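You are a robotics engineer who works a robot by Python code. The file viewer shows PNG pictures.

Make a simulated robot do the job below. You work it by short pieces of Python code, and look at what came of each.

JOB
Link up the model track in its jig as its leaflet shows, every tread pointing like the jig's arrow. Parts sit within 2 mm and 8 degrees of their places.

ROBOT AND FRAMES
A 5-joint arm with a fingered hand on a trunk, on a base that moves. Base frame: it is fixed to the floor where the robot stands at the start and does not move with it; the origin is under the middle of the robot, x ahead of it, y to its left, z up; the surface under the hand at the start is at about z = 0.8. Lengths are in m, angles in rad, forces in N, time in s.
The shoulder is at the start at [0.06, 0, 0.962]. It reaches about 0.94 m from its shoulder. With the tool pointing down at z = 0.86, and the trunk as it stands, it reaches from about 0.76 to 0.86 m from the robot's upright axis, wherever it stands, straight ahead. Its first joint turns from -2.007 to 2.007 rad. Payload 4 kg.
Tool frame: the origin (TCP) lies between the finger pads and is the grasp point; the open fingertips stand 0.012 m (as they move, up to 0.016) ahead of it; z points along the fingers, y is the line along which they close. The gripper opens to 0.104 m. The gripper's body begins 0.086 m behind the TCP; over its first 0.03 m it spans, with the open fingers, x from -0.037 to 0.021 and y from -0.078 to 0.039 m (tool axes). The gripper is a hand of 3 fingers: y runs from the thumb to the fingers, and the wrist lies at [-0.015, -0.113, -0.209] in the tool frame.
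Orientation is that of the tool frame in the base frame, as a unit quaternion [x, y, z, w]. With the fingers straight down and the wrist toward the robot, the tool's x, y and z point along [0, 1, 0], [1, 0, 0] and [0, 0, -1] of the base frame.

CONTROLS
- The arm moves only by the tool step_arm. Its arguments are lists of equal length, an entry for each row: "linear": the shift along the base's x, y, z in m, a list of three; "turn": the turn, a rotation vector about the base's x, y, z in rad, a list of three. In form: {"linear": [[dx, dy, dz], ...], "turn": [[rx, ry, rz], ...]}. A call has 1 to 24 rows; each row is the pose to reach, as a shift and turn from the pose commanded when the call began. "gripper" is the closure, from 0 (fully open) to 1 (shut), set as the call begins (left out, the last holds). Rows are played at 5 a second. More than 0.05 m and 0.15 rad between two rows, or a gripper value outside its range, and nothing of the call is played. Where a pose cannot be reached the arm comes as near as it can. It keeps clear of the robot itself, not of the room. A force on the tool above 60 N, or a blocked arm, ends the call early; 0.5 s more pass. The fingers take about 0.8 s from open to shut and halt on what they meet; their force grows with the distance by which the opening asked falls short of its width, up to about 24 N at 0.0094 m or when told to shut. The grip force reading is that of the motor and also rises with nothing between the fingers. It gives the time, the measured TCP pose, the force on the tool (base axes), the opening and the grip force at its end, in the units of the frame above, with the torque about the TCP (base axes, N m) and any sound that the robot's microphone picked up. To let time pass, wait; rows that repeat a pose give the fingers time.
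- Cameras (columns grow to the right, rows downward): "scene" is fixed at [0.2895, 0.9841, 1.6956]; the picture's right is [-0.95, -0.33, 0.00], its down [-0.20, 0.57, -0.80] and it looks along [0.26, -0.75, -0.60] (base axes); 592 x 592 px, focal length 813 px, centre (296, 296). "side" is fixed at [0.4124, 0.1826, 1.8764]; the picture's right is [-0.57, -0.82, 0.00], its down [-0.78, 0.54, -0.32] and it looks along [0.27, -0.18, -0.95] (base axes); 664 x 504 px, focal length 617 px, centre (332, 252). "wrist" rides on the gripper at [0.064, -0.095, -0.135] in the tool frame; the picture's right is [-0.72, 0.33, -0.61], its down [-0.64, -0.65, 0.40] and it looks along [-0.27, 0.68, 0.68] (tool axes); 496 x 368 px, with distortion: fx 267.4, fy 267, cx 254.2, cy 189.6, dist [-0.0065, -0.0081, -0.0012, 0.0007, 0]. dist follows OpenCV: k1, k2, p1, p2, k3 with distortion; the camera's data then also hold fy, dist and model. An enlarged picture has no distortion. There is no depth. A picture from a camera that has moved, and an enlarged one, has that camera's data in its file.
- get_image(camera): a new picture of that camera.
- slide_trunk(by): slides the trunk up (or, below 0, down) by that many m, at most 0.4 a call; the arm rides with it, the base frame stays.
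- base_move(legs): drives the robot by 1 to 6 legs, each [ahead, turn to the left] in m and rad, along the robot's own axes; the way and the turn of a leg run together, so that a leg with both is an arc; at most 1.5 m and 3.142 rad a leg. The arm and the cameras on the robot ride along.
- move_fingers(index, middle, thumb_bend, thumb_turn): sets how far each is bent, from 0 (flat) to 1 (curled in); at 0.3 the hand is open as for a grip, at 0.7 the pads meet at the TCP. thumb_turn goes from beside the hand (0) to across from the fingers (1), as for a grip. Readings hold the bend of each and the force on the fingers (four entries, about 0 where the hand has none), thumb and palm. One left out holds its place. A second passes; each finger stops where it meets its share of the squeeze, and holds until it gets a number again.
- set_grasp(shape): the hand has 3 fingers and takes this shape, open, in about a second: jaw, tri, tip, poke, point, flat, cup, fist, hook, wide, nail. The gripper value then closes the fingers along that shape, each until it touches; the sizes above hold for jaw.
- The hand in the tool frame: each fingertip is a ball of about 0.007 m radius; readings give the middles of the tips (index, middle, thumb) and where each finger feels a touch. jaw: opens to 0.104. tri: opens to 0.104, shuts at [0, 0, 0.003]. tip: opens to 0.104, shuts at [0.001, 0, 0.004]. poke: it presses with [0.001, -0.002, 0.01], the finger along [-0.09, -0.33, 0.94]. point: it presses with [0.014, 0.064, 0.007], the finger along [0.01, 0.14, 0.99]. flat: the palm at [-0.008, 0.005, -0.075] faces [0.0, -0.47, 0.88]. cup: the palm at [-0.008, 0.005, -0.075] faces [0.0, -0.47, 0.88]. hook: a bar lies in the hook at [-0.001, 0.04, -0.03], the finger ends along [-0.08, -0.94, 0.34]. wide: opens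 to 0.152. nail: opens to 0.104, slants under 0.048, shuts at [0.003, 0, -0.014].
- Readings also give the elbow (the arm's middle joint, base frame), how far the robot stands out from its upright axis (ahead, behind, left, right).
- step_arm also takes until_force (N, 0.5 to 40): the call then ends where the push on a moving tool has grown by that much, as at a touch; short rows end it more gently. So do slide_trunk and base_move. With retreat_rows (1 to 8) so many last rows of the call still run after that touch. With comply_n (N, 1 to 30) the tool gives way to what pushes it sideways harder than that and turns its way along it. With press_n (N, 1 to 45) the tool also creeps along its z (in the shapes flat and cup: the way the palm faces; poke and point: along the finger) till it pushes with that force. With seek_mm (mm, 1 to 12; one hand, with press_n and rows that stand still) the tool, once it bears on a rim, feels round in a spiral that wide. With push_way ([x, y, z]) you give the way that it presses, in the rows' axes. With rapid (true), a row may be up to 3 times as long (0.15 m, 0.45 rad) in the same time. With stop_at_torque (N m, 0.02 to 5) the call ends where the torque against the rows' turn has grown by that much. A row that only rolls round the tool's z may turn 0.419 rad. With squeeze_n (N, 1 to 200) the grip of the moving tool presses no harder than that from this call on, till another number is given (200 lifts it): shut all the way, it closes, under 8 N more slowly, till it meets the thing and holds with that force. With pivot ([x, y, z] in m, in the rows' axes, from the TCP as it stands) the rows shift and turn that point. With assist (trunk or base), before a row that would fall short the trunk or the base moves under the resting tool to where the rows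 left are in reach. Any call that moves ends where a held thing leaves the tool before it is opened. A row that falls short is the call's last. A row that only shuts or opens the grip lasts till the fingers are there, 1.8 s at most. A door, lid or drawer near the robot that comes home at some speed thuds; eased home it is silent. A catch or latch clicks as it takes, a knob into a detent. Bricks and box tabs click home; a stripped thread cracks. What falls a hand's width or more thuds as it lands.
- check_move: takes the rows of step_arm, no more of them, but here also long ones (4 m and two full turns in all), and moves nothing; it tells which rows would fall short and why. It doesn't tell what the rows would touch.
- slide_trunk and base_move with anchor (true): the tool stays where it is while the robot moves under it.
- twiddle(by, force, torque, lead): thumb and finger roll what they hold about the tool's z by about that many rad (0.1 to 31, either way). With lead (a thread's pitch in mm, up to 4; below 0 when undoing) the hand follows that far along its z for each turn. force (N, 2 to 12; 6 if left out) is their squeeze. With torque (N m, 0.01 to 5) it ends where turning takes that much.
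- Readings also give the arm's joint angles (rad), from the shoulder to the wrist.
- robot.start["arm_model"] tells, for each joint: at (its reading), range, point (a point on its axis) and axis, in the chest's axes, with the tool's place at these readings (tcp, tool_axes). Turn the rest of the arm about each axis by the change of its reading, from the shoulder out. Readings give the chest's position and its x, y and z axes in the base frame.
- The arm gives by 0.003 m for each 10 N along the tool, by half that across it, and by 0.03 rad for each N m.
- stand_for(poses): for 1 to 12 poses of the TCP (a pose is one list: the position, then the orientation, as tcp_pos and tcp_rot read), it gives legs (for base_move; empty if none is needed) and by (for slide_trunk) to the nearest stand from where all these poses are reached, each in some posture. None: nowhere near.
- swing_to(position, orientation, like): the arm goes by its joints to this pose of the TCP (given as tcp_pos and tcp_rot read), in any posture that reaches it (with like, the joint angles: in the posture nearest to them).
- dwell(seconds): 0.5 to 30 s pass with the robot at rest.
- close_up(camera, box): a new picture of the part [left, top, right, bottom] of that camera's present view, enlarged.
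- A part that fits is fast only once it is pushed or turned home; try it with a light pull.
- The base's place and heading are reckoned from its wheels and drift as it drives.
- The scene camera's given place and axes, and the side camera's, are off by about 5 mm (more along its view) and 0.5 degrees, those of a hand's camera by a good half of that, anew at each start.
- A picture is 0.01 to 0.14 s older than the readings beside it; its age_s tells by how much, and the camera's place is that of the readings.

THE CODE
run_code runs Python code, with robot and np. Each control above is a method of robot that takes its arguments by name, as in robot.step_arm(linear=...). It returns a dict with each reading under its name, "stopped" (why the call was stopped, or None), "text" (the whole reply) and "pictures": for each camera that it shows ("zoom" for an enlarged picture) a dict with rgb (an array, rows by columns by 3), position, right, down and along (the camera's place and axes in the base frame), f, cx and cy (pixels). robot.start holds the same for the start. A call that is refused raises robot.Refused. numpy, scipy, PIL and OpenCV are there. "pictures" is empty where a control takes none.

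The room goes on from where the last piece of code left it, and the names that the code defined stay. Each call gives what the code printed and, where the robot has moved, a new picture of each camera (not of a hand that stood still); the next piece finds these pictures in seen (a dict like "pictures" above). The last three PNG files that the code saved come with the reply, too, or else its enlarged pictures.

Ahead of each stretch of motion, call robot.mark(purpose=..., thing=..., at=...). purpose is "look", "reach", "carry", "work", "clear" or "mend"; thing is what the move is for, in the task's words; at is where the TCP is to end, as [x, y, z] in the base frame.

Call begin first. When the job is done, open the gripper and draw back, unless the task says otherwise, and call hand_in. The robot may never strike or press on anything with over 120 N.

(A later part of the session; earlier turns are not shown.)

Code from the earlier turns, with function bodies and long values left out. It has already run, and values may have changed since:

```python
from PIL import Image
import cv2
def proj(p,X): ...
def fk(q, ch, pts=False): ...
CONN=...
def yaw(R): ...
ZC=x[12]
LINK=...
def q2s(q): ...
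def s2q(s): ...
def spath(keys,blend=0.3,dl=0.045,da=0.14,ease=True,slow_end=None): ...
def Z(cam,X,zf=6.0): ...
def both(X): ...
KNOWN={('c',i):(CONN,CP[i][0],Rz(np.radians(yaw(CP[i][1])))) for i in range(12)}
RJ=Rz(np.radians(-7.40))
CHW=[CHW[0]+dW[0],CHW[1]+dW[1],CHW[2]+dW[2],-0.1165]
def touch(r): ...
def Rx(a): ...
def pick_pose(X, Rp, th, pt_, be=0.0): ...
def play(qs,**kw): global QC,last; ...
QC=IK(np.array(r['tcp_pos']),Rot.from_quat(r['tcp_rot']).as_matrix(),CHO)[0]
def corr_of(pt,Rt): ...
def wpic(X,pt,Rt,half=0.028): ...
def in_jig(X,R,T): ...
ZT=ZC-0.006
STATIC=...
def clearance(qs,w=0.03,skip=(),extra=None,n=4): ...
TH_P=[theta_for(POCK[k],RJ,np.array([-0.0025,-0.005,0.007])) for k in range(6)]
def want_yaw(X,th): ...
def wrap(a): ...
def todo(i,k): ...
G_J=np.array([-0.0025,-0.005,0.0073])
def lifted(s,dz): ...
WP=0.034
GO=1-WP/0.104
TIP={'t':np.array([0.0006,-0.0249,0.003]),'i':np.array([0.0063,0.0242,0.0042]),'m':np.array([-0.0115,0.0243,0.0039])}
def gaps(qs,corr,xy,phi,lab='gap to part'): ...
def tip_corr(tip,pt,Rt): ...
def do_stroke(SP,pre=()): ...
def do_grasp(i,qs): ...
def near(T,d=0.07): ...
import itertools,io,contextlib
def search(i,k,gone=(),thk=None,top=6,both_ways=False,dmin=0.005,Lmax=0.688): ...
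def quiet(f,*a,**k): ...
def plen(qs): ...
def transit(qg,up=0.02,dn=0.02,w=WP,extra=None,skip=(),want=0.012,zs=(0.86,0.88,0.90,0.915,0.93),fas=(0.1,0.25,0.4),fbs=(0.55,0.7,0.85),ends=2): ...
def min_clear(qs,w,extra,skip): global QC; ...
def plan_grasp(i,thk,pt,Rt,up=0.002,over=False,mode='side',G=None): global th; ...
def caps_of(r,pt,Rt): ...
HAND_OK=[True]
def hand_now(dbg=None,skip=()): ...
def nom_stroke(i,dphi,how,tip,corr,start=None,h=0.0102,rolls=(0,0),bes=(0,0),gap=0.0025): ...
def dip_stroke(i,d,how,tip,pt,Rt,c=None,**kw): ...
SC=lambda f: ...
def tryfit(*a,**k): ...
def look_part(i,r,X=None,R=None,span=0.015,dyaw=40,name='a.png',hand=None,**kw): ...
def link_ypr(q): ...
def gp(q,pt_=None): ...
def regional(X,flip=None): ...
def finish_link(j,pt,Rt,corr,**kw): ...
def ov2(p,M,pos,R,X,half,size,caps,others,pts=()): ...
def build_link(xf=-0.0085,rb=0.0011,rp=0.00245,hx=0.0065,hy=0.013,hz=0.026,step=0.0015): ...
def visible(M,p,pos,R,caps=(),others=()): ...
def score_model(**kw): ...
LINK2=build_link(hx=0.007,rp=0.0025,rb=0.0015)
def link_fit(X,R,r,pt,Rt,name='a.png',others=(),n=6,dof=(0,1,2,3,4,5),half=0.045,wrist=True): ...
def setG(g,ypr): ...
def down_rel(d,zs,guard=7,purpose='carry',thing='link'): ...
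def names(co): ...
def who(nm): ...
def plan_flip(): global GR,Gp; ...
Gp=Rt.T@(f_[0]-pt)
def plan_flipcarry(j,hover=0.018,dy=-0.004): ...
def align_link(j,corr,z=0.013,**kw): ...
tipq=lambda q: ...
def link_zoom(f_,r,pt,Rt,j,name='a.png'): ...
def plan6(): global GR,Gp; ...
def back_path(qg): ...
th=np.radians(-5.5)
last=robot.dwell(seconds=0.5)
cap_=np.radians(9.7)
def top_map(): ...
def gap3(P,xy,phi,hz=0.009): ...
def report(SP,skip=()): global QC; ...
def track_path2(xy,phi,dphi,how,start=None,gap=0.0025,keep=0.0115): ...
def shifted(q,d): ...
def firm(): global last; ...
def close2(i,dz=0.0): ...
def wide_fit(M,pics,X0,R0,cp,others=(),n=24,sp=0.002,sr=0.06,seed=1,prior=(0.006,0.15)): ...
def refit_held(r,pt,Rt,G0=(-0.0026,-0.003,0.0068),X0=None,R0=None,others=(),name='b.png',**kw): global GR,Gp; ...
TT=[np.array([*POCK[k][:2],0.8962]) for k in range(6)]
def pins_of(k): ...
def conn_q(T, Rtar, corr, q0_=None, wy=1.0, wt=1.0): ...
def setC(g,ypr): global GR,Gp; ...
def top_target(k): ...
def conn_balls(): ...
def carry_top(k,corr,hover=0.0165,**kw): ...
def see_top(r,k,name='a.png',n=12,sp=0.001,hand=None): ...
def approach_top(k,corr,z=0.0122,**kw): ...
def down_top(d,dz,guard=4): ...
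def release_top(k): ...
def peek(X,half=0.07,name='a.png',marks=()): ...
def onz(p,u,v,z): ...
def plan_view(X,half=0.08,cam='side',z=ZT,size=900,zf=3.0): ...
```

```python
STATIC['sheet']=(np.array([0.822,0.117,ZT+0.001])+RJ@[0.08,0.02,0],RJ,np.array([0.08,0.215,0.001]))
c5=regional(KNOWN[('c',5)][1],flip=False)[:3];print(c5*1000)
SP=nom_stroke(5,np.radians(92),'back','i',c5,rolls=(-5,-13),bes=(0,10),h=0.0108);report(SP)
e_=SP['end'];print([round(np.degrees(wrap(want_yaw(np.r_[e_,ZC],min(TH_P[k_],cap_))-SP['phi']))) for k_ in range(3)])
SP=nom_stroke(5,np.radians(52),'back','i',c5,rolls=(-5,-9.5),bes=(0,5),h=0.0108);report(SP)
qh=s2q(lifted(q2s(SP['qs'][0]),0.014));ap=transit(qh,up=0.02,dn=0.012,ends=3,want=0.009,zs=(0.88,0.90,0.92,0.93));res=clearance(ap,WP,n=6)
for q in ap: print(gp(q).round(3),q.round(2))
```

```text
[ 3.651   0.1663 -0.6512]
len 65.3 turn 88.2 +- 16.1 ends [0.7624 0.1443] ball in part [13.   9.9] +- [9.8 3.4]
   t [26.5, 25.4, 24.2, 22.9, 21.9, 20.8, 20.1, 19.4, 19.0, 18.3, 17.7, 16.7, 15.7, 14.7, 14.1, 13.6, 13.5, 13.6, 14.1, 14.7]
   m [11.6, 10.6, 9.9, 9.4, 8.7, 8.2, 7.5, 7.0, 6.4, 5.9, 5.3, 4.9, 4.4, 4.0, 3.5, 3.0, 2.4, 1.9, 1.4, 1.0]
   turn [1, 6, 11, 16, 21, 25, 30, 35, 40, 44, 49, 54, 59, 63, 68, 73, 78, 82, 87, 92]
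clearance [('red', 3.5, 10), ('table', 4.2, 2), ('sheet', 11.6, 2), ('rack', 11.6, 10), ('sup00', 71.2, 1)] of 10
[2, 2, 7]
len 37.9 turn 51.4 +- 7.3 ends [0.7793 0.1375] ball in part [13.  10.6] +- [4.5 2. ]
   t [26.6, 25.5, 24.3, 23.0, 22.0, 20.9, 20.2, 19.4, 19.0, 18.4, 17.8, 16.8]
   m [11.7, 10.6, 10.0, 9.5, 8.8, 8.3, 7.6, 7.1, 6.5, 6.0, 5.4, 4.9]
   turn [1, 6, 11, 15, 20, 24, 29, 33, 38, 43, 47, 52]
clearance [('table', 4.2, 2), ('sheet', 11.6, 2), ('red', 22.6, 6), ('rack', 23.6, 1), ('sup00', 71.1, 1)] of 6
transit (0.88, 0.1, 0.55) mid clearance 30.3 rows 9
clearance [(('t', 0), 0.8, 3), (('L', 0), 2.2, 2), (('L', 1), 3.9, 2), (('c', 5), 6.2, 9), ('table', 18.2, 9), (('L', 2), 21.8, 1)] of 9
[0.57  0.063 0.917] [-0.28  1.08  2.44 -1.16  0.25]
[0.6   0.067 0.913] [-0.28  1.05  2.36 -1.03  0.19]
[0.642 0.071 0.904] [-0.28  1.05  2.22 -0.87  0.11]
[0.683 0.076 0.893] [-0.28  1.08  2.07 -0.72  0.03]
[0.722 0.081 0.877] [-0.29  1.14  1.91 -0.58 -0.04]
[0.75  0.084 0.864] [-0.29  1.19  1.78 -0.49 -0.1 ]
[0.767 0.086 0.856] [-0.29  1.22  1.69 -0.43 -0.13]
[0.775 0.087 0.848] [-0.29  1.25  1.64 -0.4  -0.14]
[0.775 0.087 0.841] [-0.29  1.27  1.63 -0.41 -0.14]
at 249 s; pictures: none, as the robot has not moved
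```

```python
def transit2(qg,ups=(0.02,0.027,0.034),dn=0.012,w=WP,extra=None,skip=(),want=0.008,zs=(0.88,0.90,0.915,0.93,0.94),fas=(0.1,0.25,0.4),fbs=(0.55,0.7,0.85),first=0,lastn=2):
    s0=q2s(QC);sg=q2s(qg);z0=fk(QC,CHW)[0][2];zg=fk(qg,CHW)[0][2];C=[]
    for up,zc,fa,fb in itertools.product(ups,zs,fas,fbs):
        a=lifted(s0,max(zc-z0,up));b=lifted(sg,max(zc-zg,dn));qs=spath([s0,lifted(s0,up),a+(b-a)*fa,a+(b-a)*fb,lifted(sg,dn),sg],blend=0.45)
        if max(q[2] for q in qs)>2.555 or min(q[2] for q in qs)<0.24: continue
        C.append((plen(qs),qs,(up,zc,fa,fb)))
    C.sort(key=lambda t:t[0]);best=None
    for L,qs,par in C:
        if best is not None and L>best[0]: break
        d=min_clear(qs[first:len(qs)-lastn],w,extra,skip);J=L+20*max(0,want-d)
        if best is None or J<best[0]: best=(J,qs,par,d)
    print('transit',best[2],'mid clearance',round(best[3]*1000,1),'rows',len(best[1]));return best[1]
def hover_at(SP,ap):
    robot.mark(purpose='reach',thing='connector',at=fk(SP['qs'][0],CHW)[0].tolist())
    r=play(ap);pt,Rt,X2,ph2=look_part(SP['i'],r,span=0.005,dyaw=12);print('tip corr',(tip_corr(SP['tip'],pt,Rt)*1000).round(1));return r,pt,Rt
ap=transit2(qh);res=clearance(ap,WP,n=6)
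for q in ap: print(gp(q).round(3),q.round(2))
if res[0][1][0]>0.002: r,pt,Rt=hover_at(SP,ap)
```

```text
transit (0.034, 0.88, 0.25, 0.55) mid clearance 8.6 rows 9
clearance [(('t', 0), 2.6, 1), (('c', 5), 6.2, 9), (('L', 1), 9.8, 1), (('L', 0), 10.3, 1), ('table', 18.2, 9), (('L', 2), 21.6, 1)] of 9
[0.569 0.063 0.918] [-0.28  1.08  2.45 -1.16  0.25]
[0.593 0.066 0.927] [-0.28  1.01  2.41 -1.04  0.21]
[0.636 0.071 0.915] [-0.28  1.02  2.26 -0.88  0.12]
[0.678 0.075 0.901] [-0.28  1.05  2.11 -0.73  0.04]
[0.718 0.08  0.883] [-0.29  1.12  1.93 -0.59 -0.04]
[0.748 0.084 0.867] [-0.29  1.18  1.79 -0.49 -0.09]
[0.767 0.086 0.857] [-0.29  1.22  1.7  -0.43 -0.13]
[0.775 0.087 0.849] [-0.29  1.25  1.64 -0.4  -0.14]
[0.775 0.087 0.841] [-0.29  1.27  1.63 -0.41 -0.14]
t 251.0 rows 9 meas-cmd mm [ 0.   0.  -0.7] mrad [ 1.  1. -6.] F [0.4, -0.2, 0.4] fing [0.0, 0.1, 0.1, 0.0, 0.0, 0.0]
no landmarks; est - model [ 3.4 -0.1 -0.3] {'n': 0}
fixed {'n': 436, 'inl': 0.85, 'med': 0.25} -88.6 wrist {'n': 225, 'inl': 0.88, 'med': 0.28} -88.6 diff [ 0.  -0.6  0. ] plan
conn 5 [0.7881 0.1167 0.8201] yaw -88.6 {'n': 662, 'inl': 0.86, 'med': 0.27} | off guess [-0. -0.] -0.1 corr [ 3.4 -0.7 -0.3]
tips in part {'t': [34.3, -35.2, 26.9], 'i': [16.5, 10.9, 25.2], 'm': [33.6, 15.5, 27.0]}
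tip corr [ 3.5 -0.8 -0.3]
at 251 s; pictures: scene, wrist, side, a.png
```

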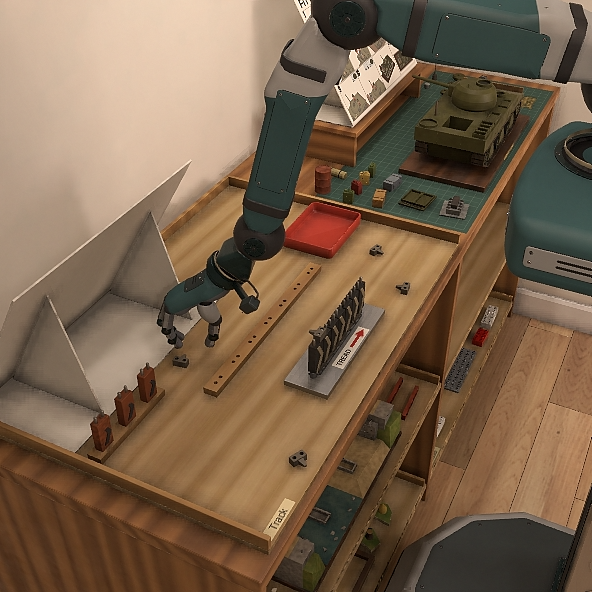

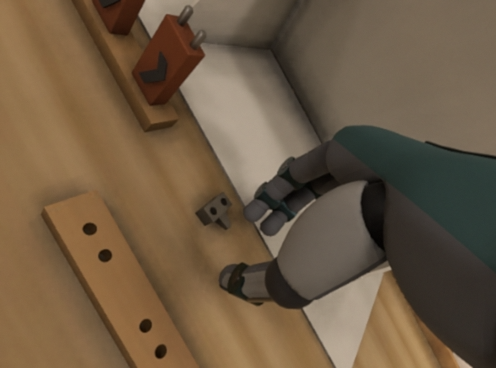

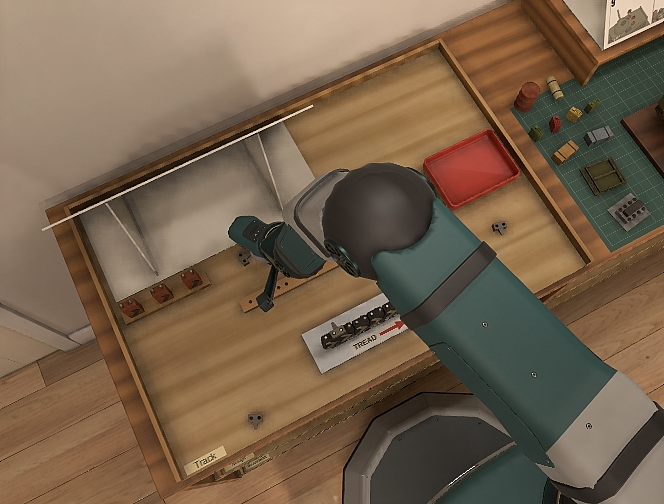

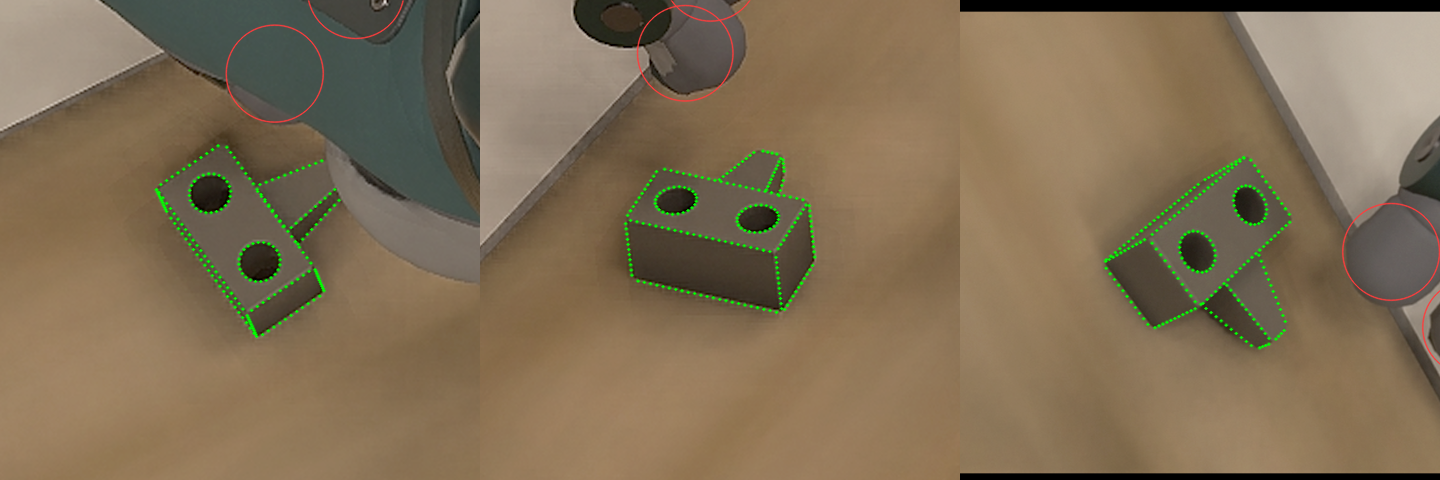

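```python
r,pt,Rt=dip_stroke(5,52,'back','i',pt,Rt,c=np.array([0.0032,-0.0006,-0.0004]),rolls=(-5,-9),bes=(0,5),h=0.0108)
for k_ in (1,2): todo(5,k_)
```

```text
len 37.9 turn 51.4 +- 7.3 ends [0.7793 0.1375] ball in part [13.  10.6] +- [4.5 2. ]
clearance [('table', 3.9, 4), ('sheet', 11.2, 4), ('red', 22.2, 8), ('rack', 23.0, 2)] of 8
t 253.1 rows 8 meas-cmd mm [ 1.7 -0.  -1.3] mrad [ 1. -8.  2.] F [-0.1, 0.2, -0.5] fing [0.0, 0.0, 0.0, 0.0, 0.0, 0.0]
no landmarks; est - model [ 4.9  0.6 -0.8] {'n': 0}
fixed {'n': 227, 'inl': 0.91, 'med': 0.29} -39.2 wrist {'n': 216, 'inl': 0.96, 'med': 0.28} -39.3 diff [-0.3 -0.8  0. ] plan
conn 5 [0.7797 0.1379 0.8201] yaw -39.2 {'n': 443, 'inl': 0.92, 'med': 0.3} | off guess [0.4 0.4] -2.0 corr [ 4.6 -0.2 -0.8]
tips in part {'t': [-1.3, -35.2, 16.5], 'i': [13.4, 11.7, 10.5], 'm': [29.6, 4.9, 13.6]}
turned 49.4 of 51.4 tip off plan [ 1.4  0.4 -0.3]
left to turn 40.1
left to turn 44.4
at 253 s; pictures: scene, wrist, side, a.png
```

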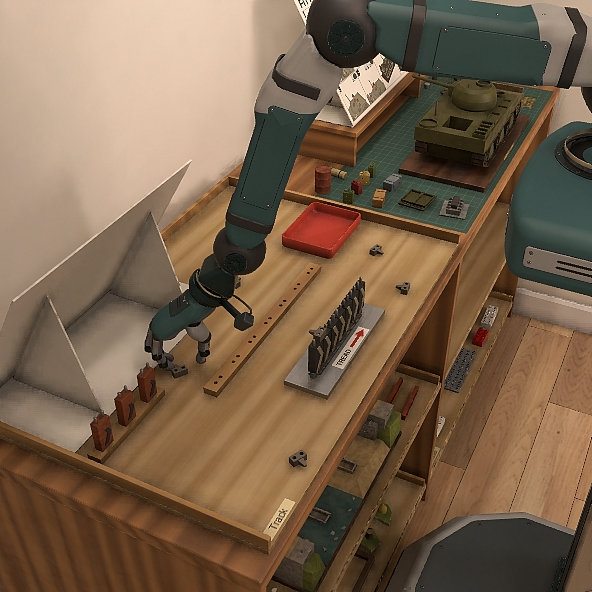

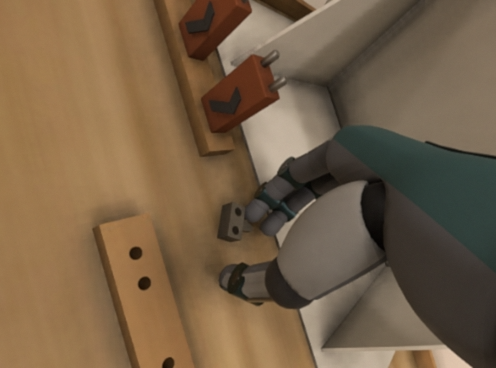

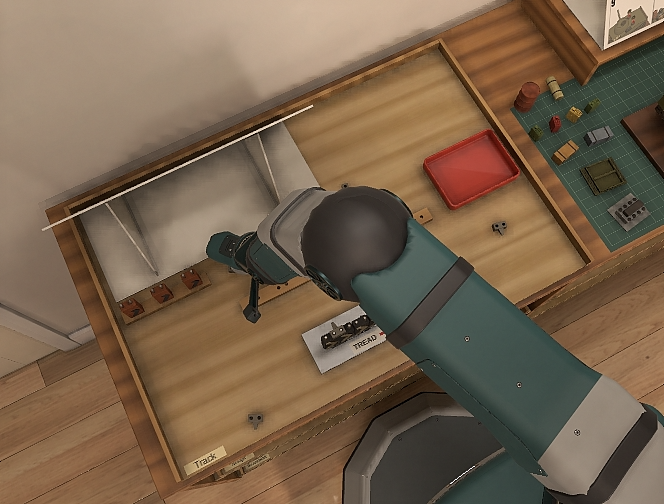

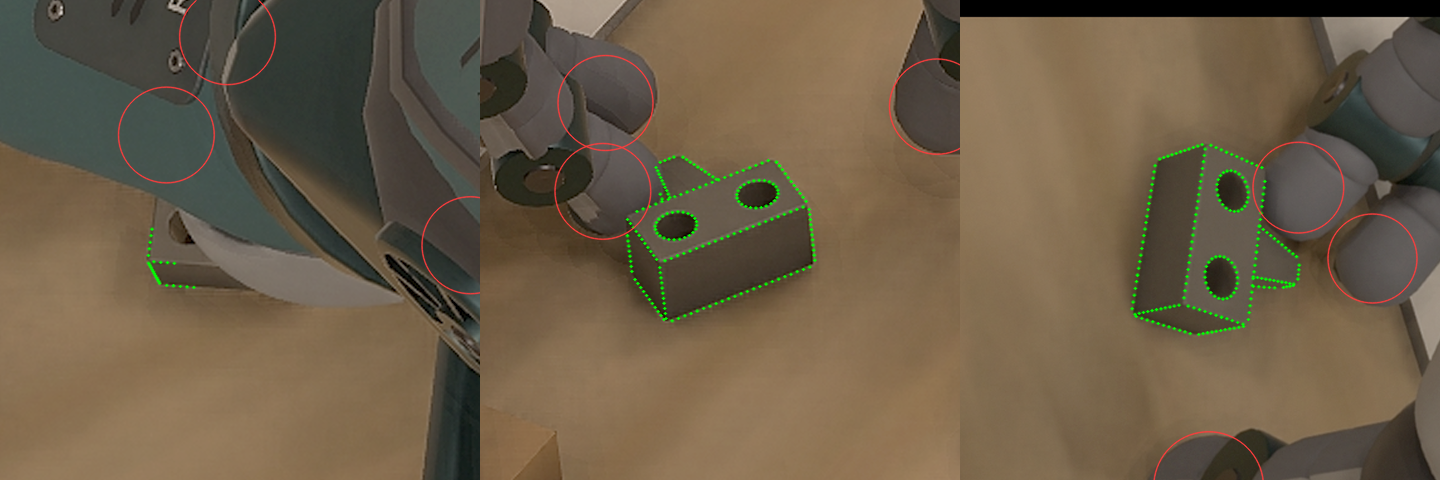

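```python
c5=np.array([0.0043,-0.0002,-0.0007])
SP=nom_stroke(5,np.radians(45),'back','i',c5,start=pt+Rt@TIP['i'],rolls=(-9,-12.5),bes=(5,8),h=0.0108);report(SP)
def clear_true(qs,corr,w=WP,skip=(),n=4,extra=None):
    global CHW
    keep=CHW;CHW=[keep[0]+corr[0],keep[1]+corr[1],keep[2]+corr[2],keep[3]]
    try: return clearance(qs,w,skip=skip,n=n,extra=extra)
    finally: CHW=keep
res=clear_true(SP['qs'][1:],c5,skip=[('c',5)])
if res[0][1][0]>0.002 and dict(res).get('red',(1,))[0]>0.003:
    r,pt,Rt=do_stroke(SP)
    for k_ in (1,2): todo(5,k_)
```

```text
len 31.4 turn 44.3 +- 7.7 ends [0.7612 0.145 ] ball in part [13.  10.8] +- [4.5 1.9]
   t [16.1, 15.4, 14.5, 13.6, 13.3, 13.0, 13.2, 13.6, 14.4, 15.3]
   m [4.9, 4.5, 4.0, 3.4, 2.9, 2.3, 1.7, 1.2, 0.7, 0.3]
   turn [4, 9, 14, 18, 23, 27, 32, 36, 41, 45]
clearance [('red', 3.9, 5), ('table', 4.2, 5), ('rack', 7.2, 5), ('sheet', 19.0, 1), (('L', 0), 91.1, 5)] of 5
clearance [('red', 2.2, 5), ('table', 3.4, 1), ('rack', 10.6, 5), ('sheet', 15.0, 1)] of 5
at 253 s; pictures: none, as the robot has not moved
```

```python
def fit_red():
    out=[]
    for y_ in (0.21,0.265,0.32):
        X=np.array([0.81+(y_-0.265)*0.13,y_,0.8522]);pics=both(X);best=None
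        for dy in (-0.004,0,0.004):
            for dx in (-0.014,-0.01,-0.006,-0.002):
                for fl in (np.eye(3),Rx(np.pi)):
                    f=tryfit(LINK2,pics,X+[dx,dy,0],RJ@fl,(0,1,5),(10,6,3,2))
                    if best is None or SC(f)>SC(best): best=f
        print(best[0].round(4),best[2]);out.append(best)
        if y_==0.21: Image.fromarray(np.hstack([ov2(p,LINK2,best[0],best[1],best[0],0.05,600,[],[]) for p in pics])).save('a.png')
    return out
RED=fit_red()
```

```text
[0.796  0.2107 0.8522] {'n': 597, 'inl': 0.9, 'med': 0.24}
[0.8031 0.2652 0.8522] {'n': 580, 'inl': 0.89, 'med': 0.25}
[0.8102 0.3197 0.8522] {'n': 626, 'inl': 0.89, 'med': 0.27}
at 253 s; pictures: a.png
```

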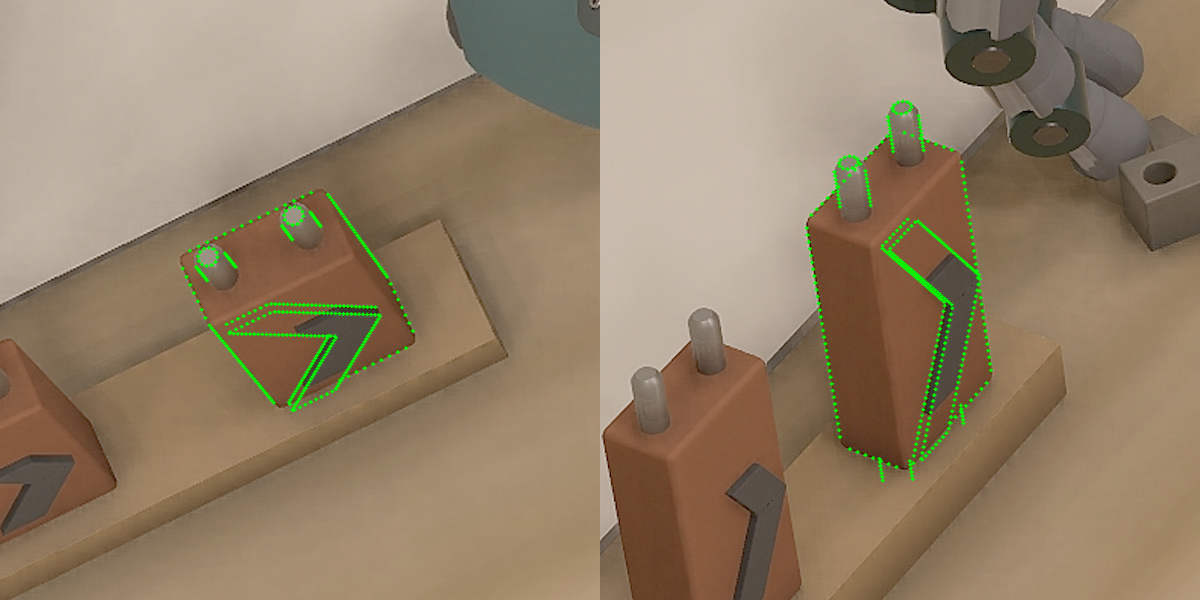

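```python
STATIC['red']=(np.array([0.8031,0.2652,0.8522]),RJ,np.array([0.0085,0.068,0.037]));STATIC['redrack']=(np.array([0.8031,0.2652,ZT+0.006]),RJ,np.array([0.012,0.08,0.006]))
res=clear_true(SP['qs'][1:],c5,skip=[('c',5)],n=5)
if res[0][1][0]>0.002 and dict(res).get('red',(1,))[0]>0.011:
    r,pt,Rt=do_stroke(SP)
    for k_ in (1,2): todo(5,k_)
```

```text
clearance [('table', 3.4, 1), ('rack', 10.6, 5), ('red', 13.2, 5), ('sheet', 15.0, 1), ('redrack', 19.5, 5)] of 5
t 254.5 rows 5 meas-cmd mm [ 1.6 -1.2  0.7] mrad [ 2.  2. -7.] F [-1.0, 0.5, 0.9] fing [0.1, 0.0, 0.1, 0.1, 0.1, 0.1]
no landmarks; est - model [ 4.7 -0.6  0.7] {'n': 0}
fixed {'n': 192, 'inl': 0.89, 'med': 0.31} 2.3 wrist {'n': 197, 'inl': 0.96, 'med': 0.4} 1.6 diff [-0.8 -0.3  0. ] holes
conn 5 [0.7599 0.1453 0.8201] yaw 1.9 {'n': 387, 'inl': 0.91, 'med': 0.35} | off guess [-1.3  0.3] -3.2 corr [ 4.  -0.9  0.7]
tips in part {'t': [-23.9, -21.0, 21.3], 'i': [13.4, 10.2, 12.2], 'm': [23.5, -3.8, 16.3]}
turned 41.2 of 44.3 tip off plan [-0.2 -0.8  1.4]
left to turn 0.1
left to turn 4.4
at 254 s; pictures: scene, wrist, side, a.png
```

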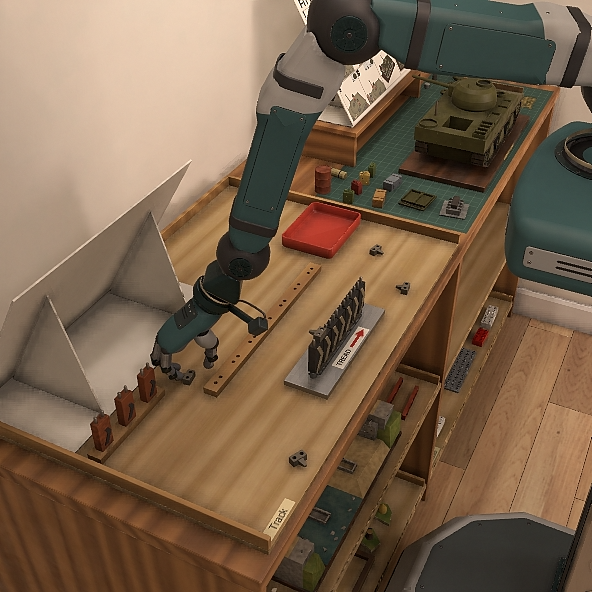

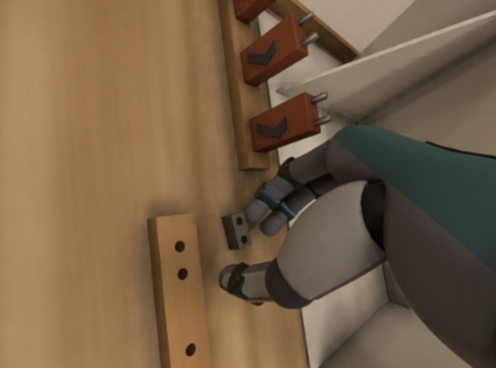

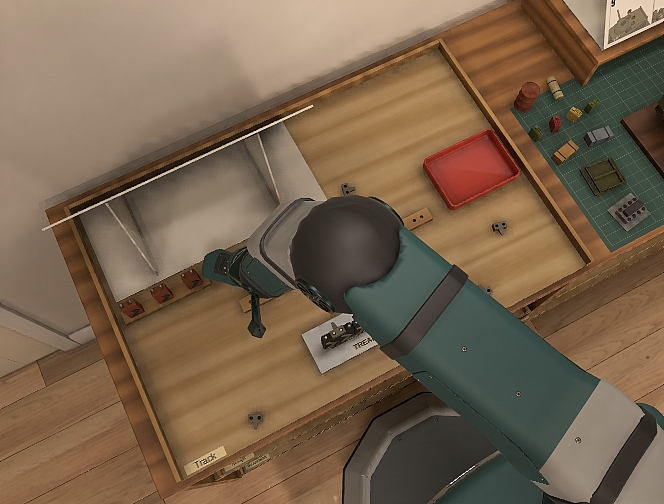

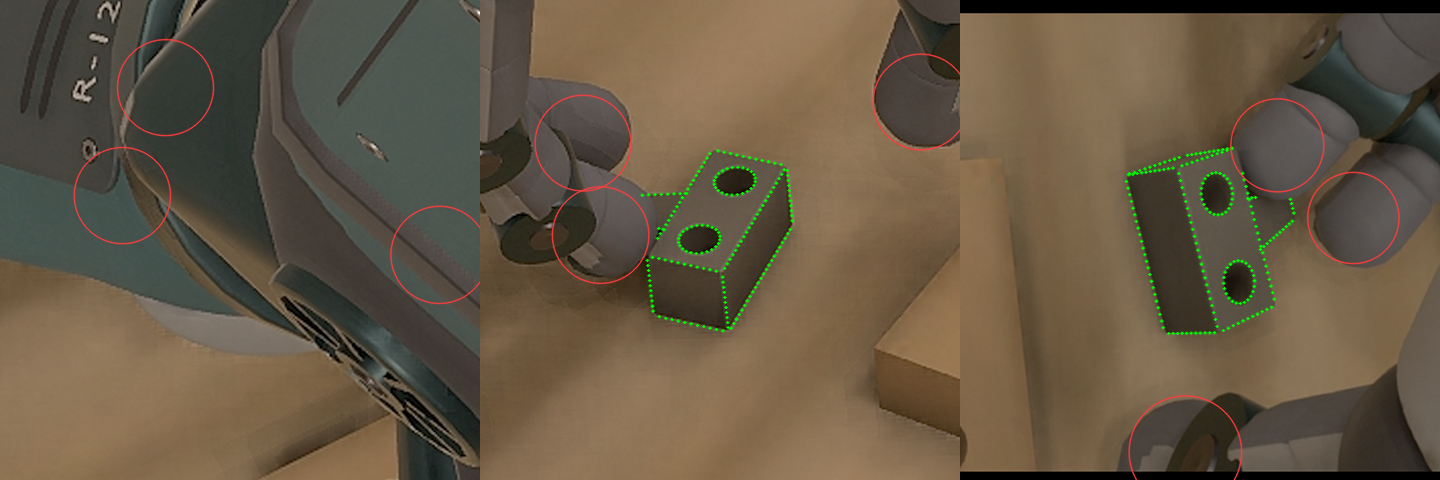

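```python
def into_grasp(i,k,pt,Rt,bow=(0.002,0,0.0025),mode='direct',go=True):
    qs,g_,res=quiet(plan_grasp,i,TH_P[k],pt,Rt,mode=mode);n=len(qs);X,R=KNOWN[('c',i)][1:];cc=(corr_of(pt,Rt)+regional(pt)[:3])/2
    print('tilt',round(np.degrees(th),1),'for',round(np.degrees(TH_P[k]),1),'mismatch',round(pick_pose(X,R,th,G_J)[1],1),'corr',(cc*1000).round(1))
    qs=[shifted(q,np.sin(np.pi*(m+1)/n)*(R@np.array(bow))) for m,q in enumerate(qs)]
    g_=gaps(qs,cc,X,np.radians(yaw(R)));res=clear_true(qs,cc,skip=[('c',i)],n=4)
    assert min(g_.values())>0.0008 and res[0][1][0]>-0.0006
    if not go: return qs
    r,pt,Rt=do_grasp(i,qs);return r,pt,Rt
r,pt,Rt=into_grasp(5,1,pt,Rt)
```

```text
tilt 9.4 for 9.4 mismatch 0.1 corr [ 3.9 -0.3 -0.1]
gap to part {'t': np.float64(6.7), 'i': np.float64(1.5), 'm': np.float64(1.1)}
clearance [('table', 0.3, 6), ('rack', 6.1, 6), ('red', 14.8, 1), ('redrack', 20.4, 1)] of 6
t 256.0 rows 6 meas-cmd mm [ 0.8 -1.9  0.2] mrad [-0.  1.  0.] F [-0.1, 1.7, -0.9] fing [0.0, 0.0, 0.0, 0.0, 0.0, 0.0]
no landmarks; est - model [ 3.8 -0.8  0. ] {'n': 0}
fixed {'n': 296, 'inl': 0.88, 'med': 0.29} 1.9 wrist {'n': 153, 'inl': 0.96, 'med': 0.21} 1.8 diff [0.6 0.4 0. ] plan
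conn 5 [0.7598 0.1453 0.8201] yaw 1.8 {'n': 446, 'inl': 0.91, 'med': 0.26} | off guess [-0. -0.] -0.1 corr [ 4.4 -0.4  0. ]
tips in part {'t': [-19.4, 2.2, 10.9], 'i': [29.7, 8.1, 10.5], 'm': [29.8, -9.5, 7.9]}
part in jaw [-2.39 -5.48  7.44] yaw,pitch,roll [-0.1 -0.2  0.1]
at 256 s; pictures: scene, wrist, side, a.png
```

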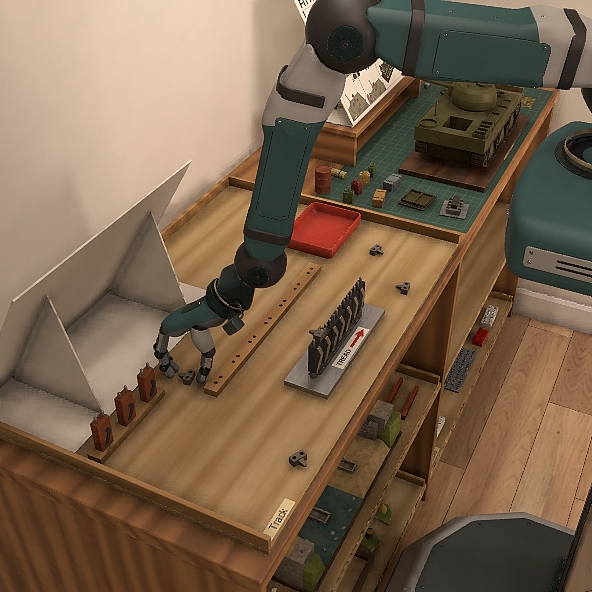

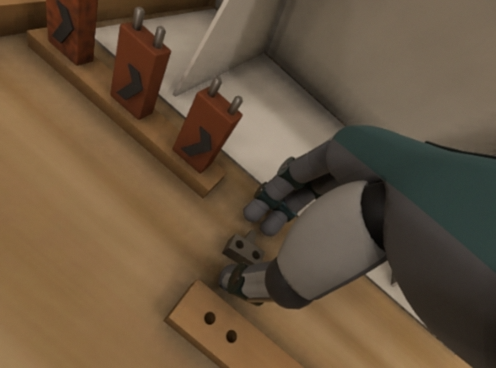

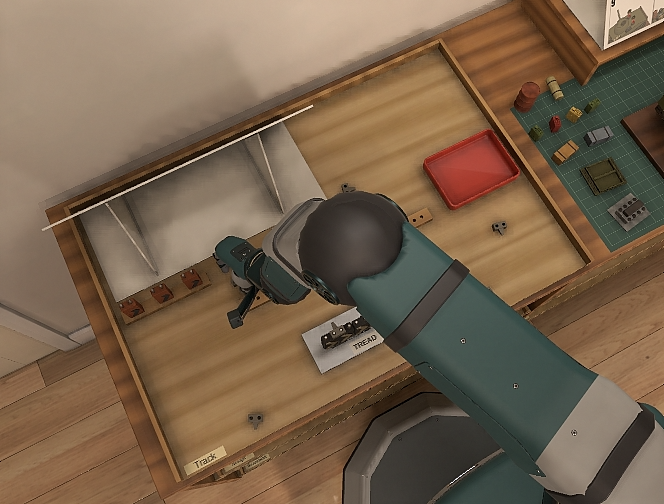

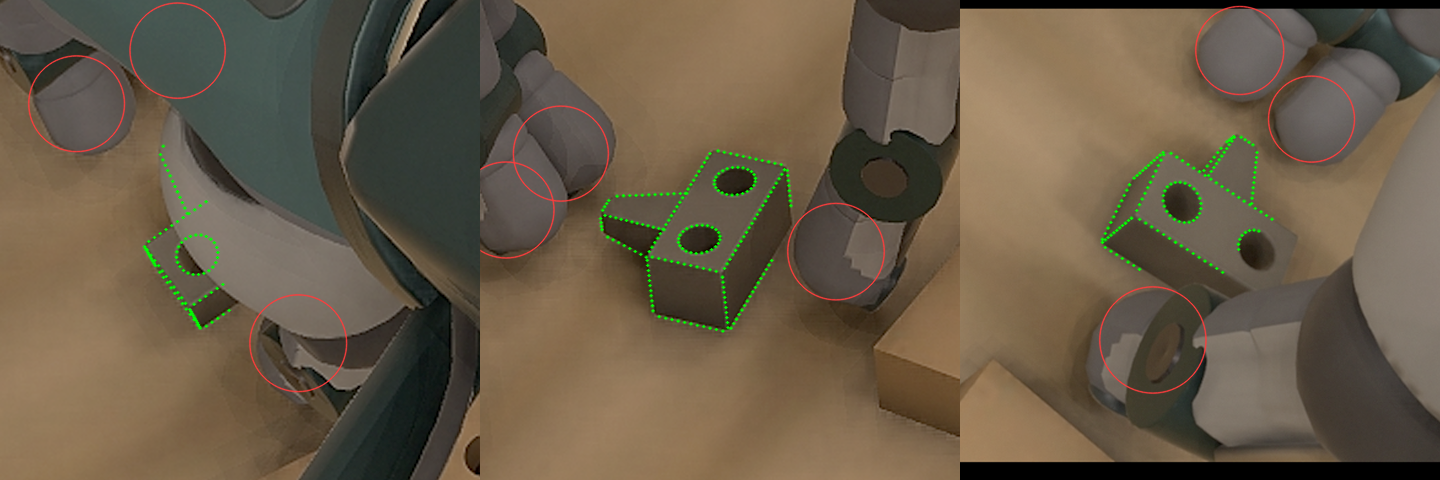

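```python
def close3(i,dz=0.0,pt_prev=None):
    p0,R0=fk(QC,CHW);q=s2q(lifted(q2s(QC),dz));r=play([q,q.copy(),q.copy()],gripper=1.0);touch(r);print(r['grip_width'],r['grasp_force']);r=firm()
    pt,Rt=hand_now(skip=[('c',i)])
    if not HAND_OK[0] and pt_prev is not None: pt=pt_prev+[0,0,dz]
    f_=refit_held(r,pt,Rt,G0=(-0.0024,-0.0038,0.0065),n=16,sp=0.0013,sr=0.05);print(f_[0].round(4));return r,pt,Rt,f_
r,pt,Rt,f_=close3(5,0.0,pt)
```

```text
t 257.7 rows 3 meas-cmd mm [ 0.5 -2.4  0.5] mrad [-3.  1. -1.] F [-0.3, 0.2, 2.2] fing [2.6, 3.5, 0.0, 0.1, 5.3, 0.0]
touch [[0.0046, 0.0043, 0.0052], [-0.0099, 0.0043, 0.0058], [0.0005, -0.0103, 0.0033]]
0.004 9.7
grip 9.8 [7.0, 6.1, 0.0, 0.0, 11.5, 0.1] [[0.0047, 0.0034, 0.0031], [-0.0098, 0.0029, 0.0063], [0.0005, -0.0101, 0.0034]]
no landmarks; est - model [ 3.8 -1.   0. ] {'n': 0}
{'n': 230, 'inl': 0.8, 'med': 0.33} part in jaw [-1.99 -5.73  6.37] yaw,pitch,roll [-4.8  5.9  0.4]
[0.7596 0.1455 0.8213]
at 258 s; pictures: scene, wrist, side, b.png
```

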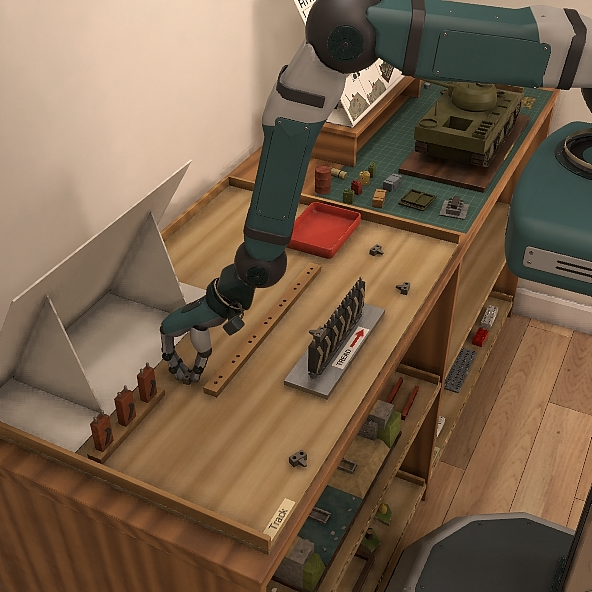

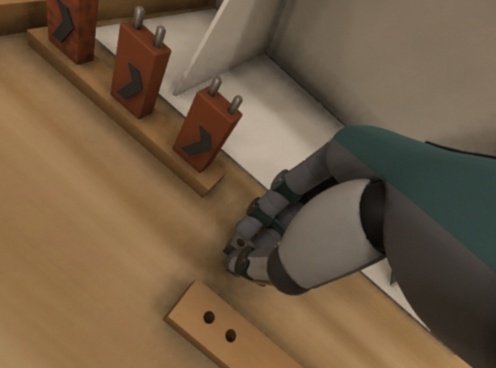

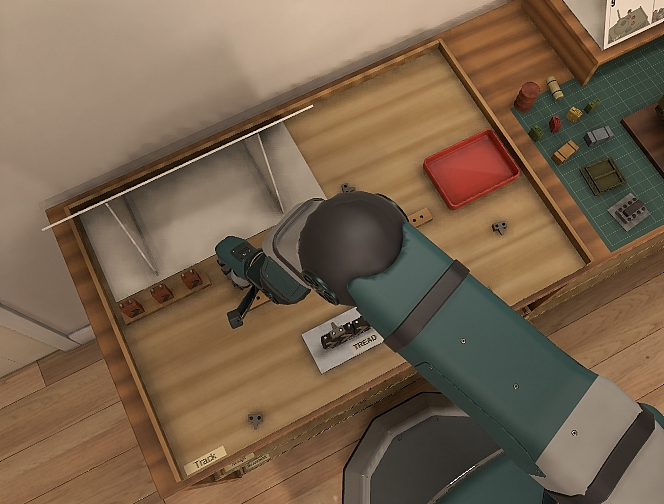

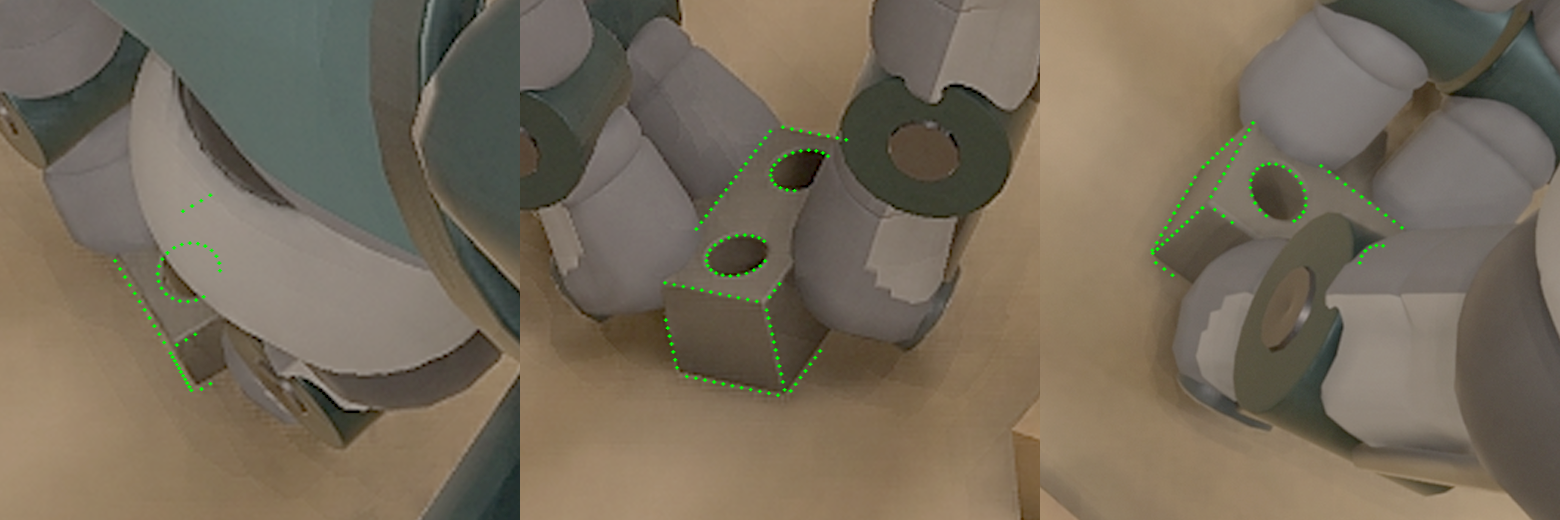

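```python
C5=KNOWN.pop(('c',5))
def carry_top(k,corr,hover=0.0165,**kw):
    T,Rk=top_target(k);qh=conn_q(T+[0,0,hover],Rk,corr);print('ypr at place',link_ypr(qh),'target yaw',round(yaw(Rk)-yaw(RJ),1),qh.round(2));ex=conn_balls()
    qs=transit2(qh,**dict(dict(ups=(0.02,0.035),dn=0.008,w=0.012,extra=ex,first=1,lastn=2,want=0.008,zs=(0.90,0.915,0.926,0.935),fas=(0.1,0.3,0.45),fbs=(0.55,0.7,0.85)),**kw));res=clearance(qs,0.012,extra=ex,n=6)
    print([gp(q,Gp).round(3).tolist() for q in qs])
    return qs,res
qs,res=carry_top(1,np.array([0.004,0,-0.0008]))
assert min(v[0] for k_,v in res if k_!='table')>0.002
robot.mark(purpose='carry',thing='connector',at=fk(qs[-1],CHW)[0].tolist())
r=play(qs);touch(r);pt,Rt,f_,D=see_top(r,1)
```

```text
ypr at place [-2.8  0.1  0.4] target yaw -3.1 [-0.2   1.07  2.46 -1.15  0.23]
transit (0.02, 0.9, 0.45, 0.85) mid clearance 8.4 rows 10
clearance [(('L', 2), 4.6, 10), (('L', 1), 4.7, 10), ('table', 7.2, 1), (('t', 0), 8.2, 10), (('L', 0), 15.0, 7), ('rack', 15.7, 1)] of 10
[[0.755, 0.146, 0.836], [0.738, 0.133, 0.855], [0.71, 0.113, 0.876], [0.681, 0.094, 0.897], [0.647, 0.074, 0.909], [0.613, 0.057, 0.914], [0.588, 0.046, 0.918], [0.573, 0.04, 0.92], [0.563, 0.036, 0.92], [0.562, 0.035, 0.913]]
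t 260.8 rows 10 meas-cmd mm [-0.2 -0.1 -0.6] mrad [ 1.  5. -4.] F [0.8, 0.1, -0.1] fing [5.7, 5.5, 0.0, 0.0, 11.0, 0.1]
touch [[0.0053, 0.0028, 0.0039], [-0.0109, 0.0024, 0.0041], [-0.0007, -0.0092, 0.0037]]
hand - model mm [ 2.7  0.5 -0.3] - est [-0.4  0.3  0.3] mrad [ 0.  6. -4.] {'n': 2971.0, 'inl': 0.67, 'med': 0.53, 'used': [('t', 0), ('L', 5), ('j', 0.05), ('j', 0.1), ('p', 3)]}
{'n': 264, 'inl': 0.86, 'med': 0.29} part in jaw [-2.63 -5.06  7.15] yaw,pitch,roll [-1.5  5.3  0.4]
  hole mouths from pin tips (x,y,z mm) [[-1.2, -0.2, 5.0], [-0.1, -0.1, 5.1]] ypr [ 0.3 -0.1  0. ]
at 261 s; pictures: scene, wrist, side, a.png
```

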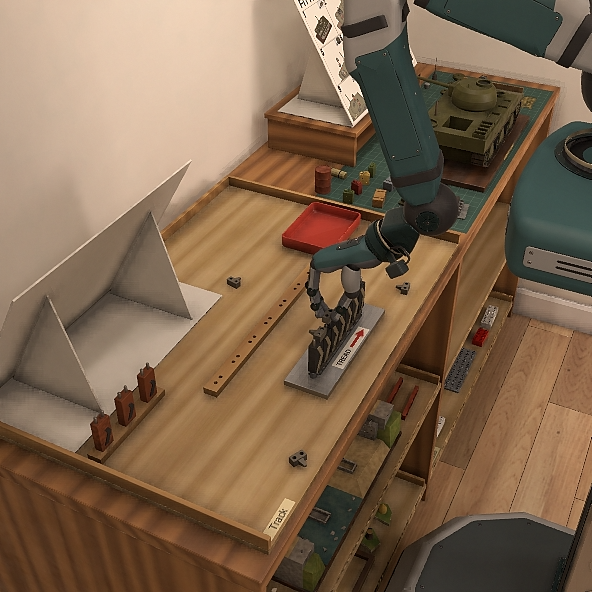

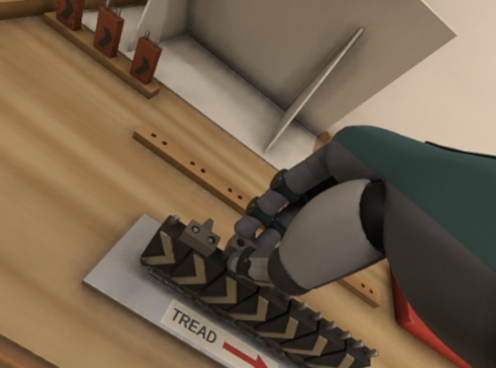

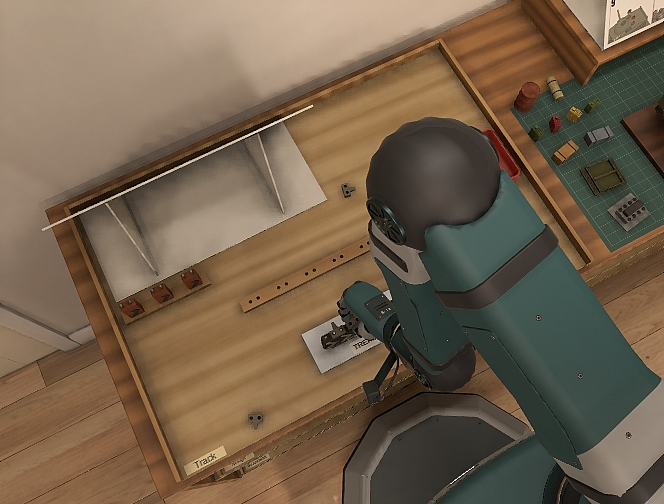

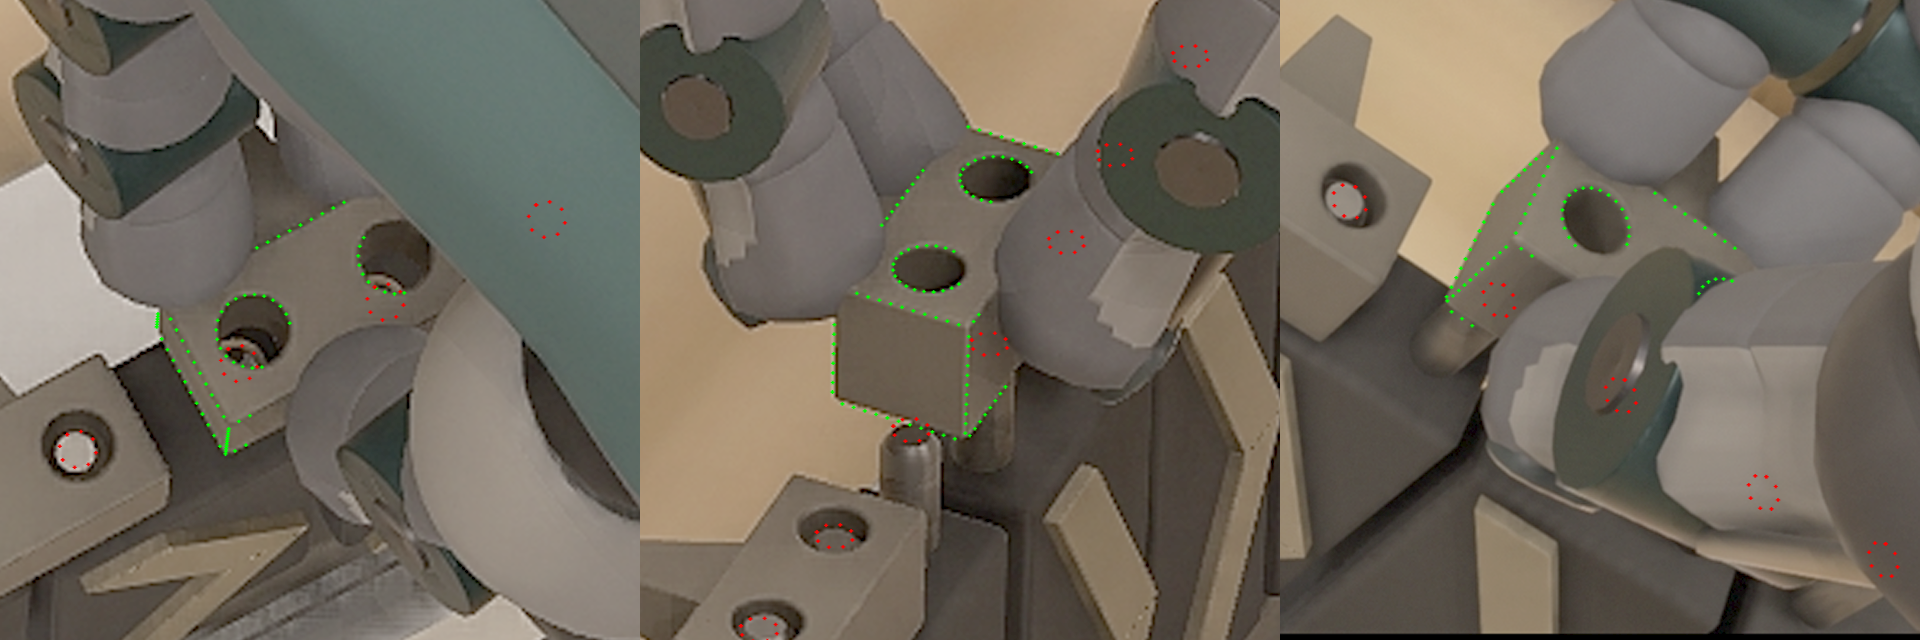

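```python
r,pt,Rt,f_,D=approach_top(1,np.array([0.003,0.0004,-0.0002]))
```

```text
ypr [-1.7  0.4  1.7] dq [  5.  12. -11.   8.  46.]
t 261.6 rows 2 meas-cmd mm [-0.2 -1.  -0.8] mrad [-2.  1. -2.] F [0.6, -0.5, 0.3] fing [5.9, 5.6, 0.0, 0.0, 11.2, 0.1]
hand - model mm [ 3.4  0.3 -0.8] - est [ 0.1  0.2 -0. ] mrad [-4.  2.  1.] {'n': 2788.0, 'inl': 0.68, 'med': 0.49, 'used': [('t', 0), ('L', 6), ('p', 3), ('j', 0.05), ('j', 0.1)]}
{'n': 267, 'inl': 0.86, 'med': 0.32} part in jaw [-2.64 -4.88  7.21] yaw,pitch,roll [-1.2  5.2  0.4]
  hole mouths from pin tips (x,y,z mm) [[0.3, -0.1, 0.6], [1.0, -0.1, 0.3]] ypr [-1.4  0.4  1.4]
at 262 s; pictures: scene, wrist, side, a.png
```

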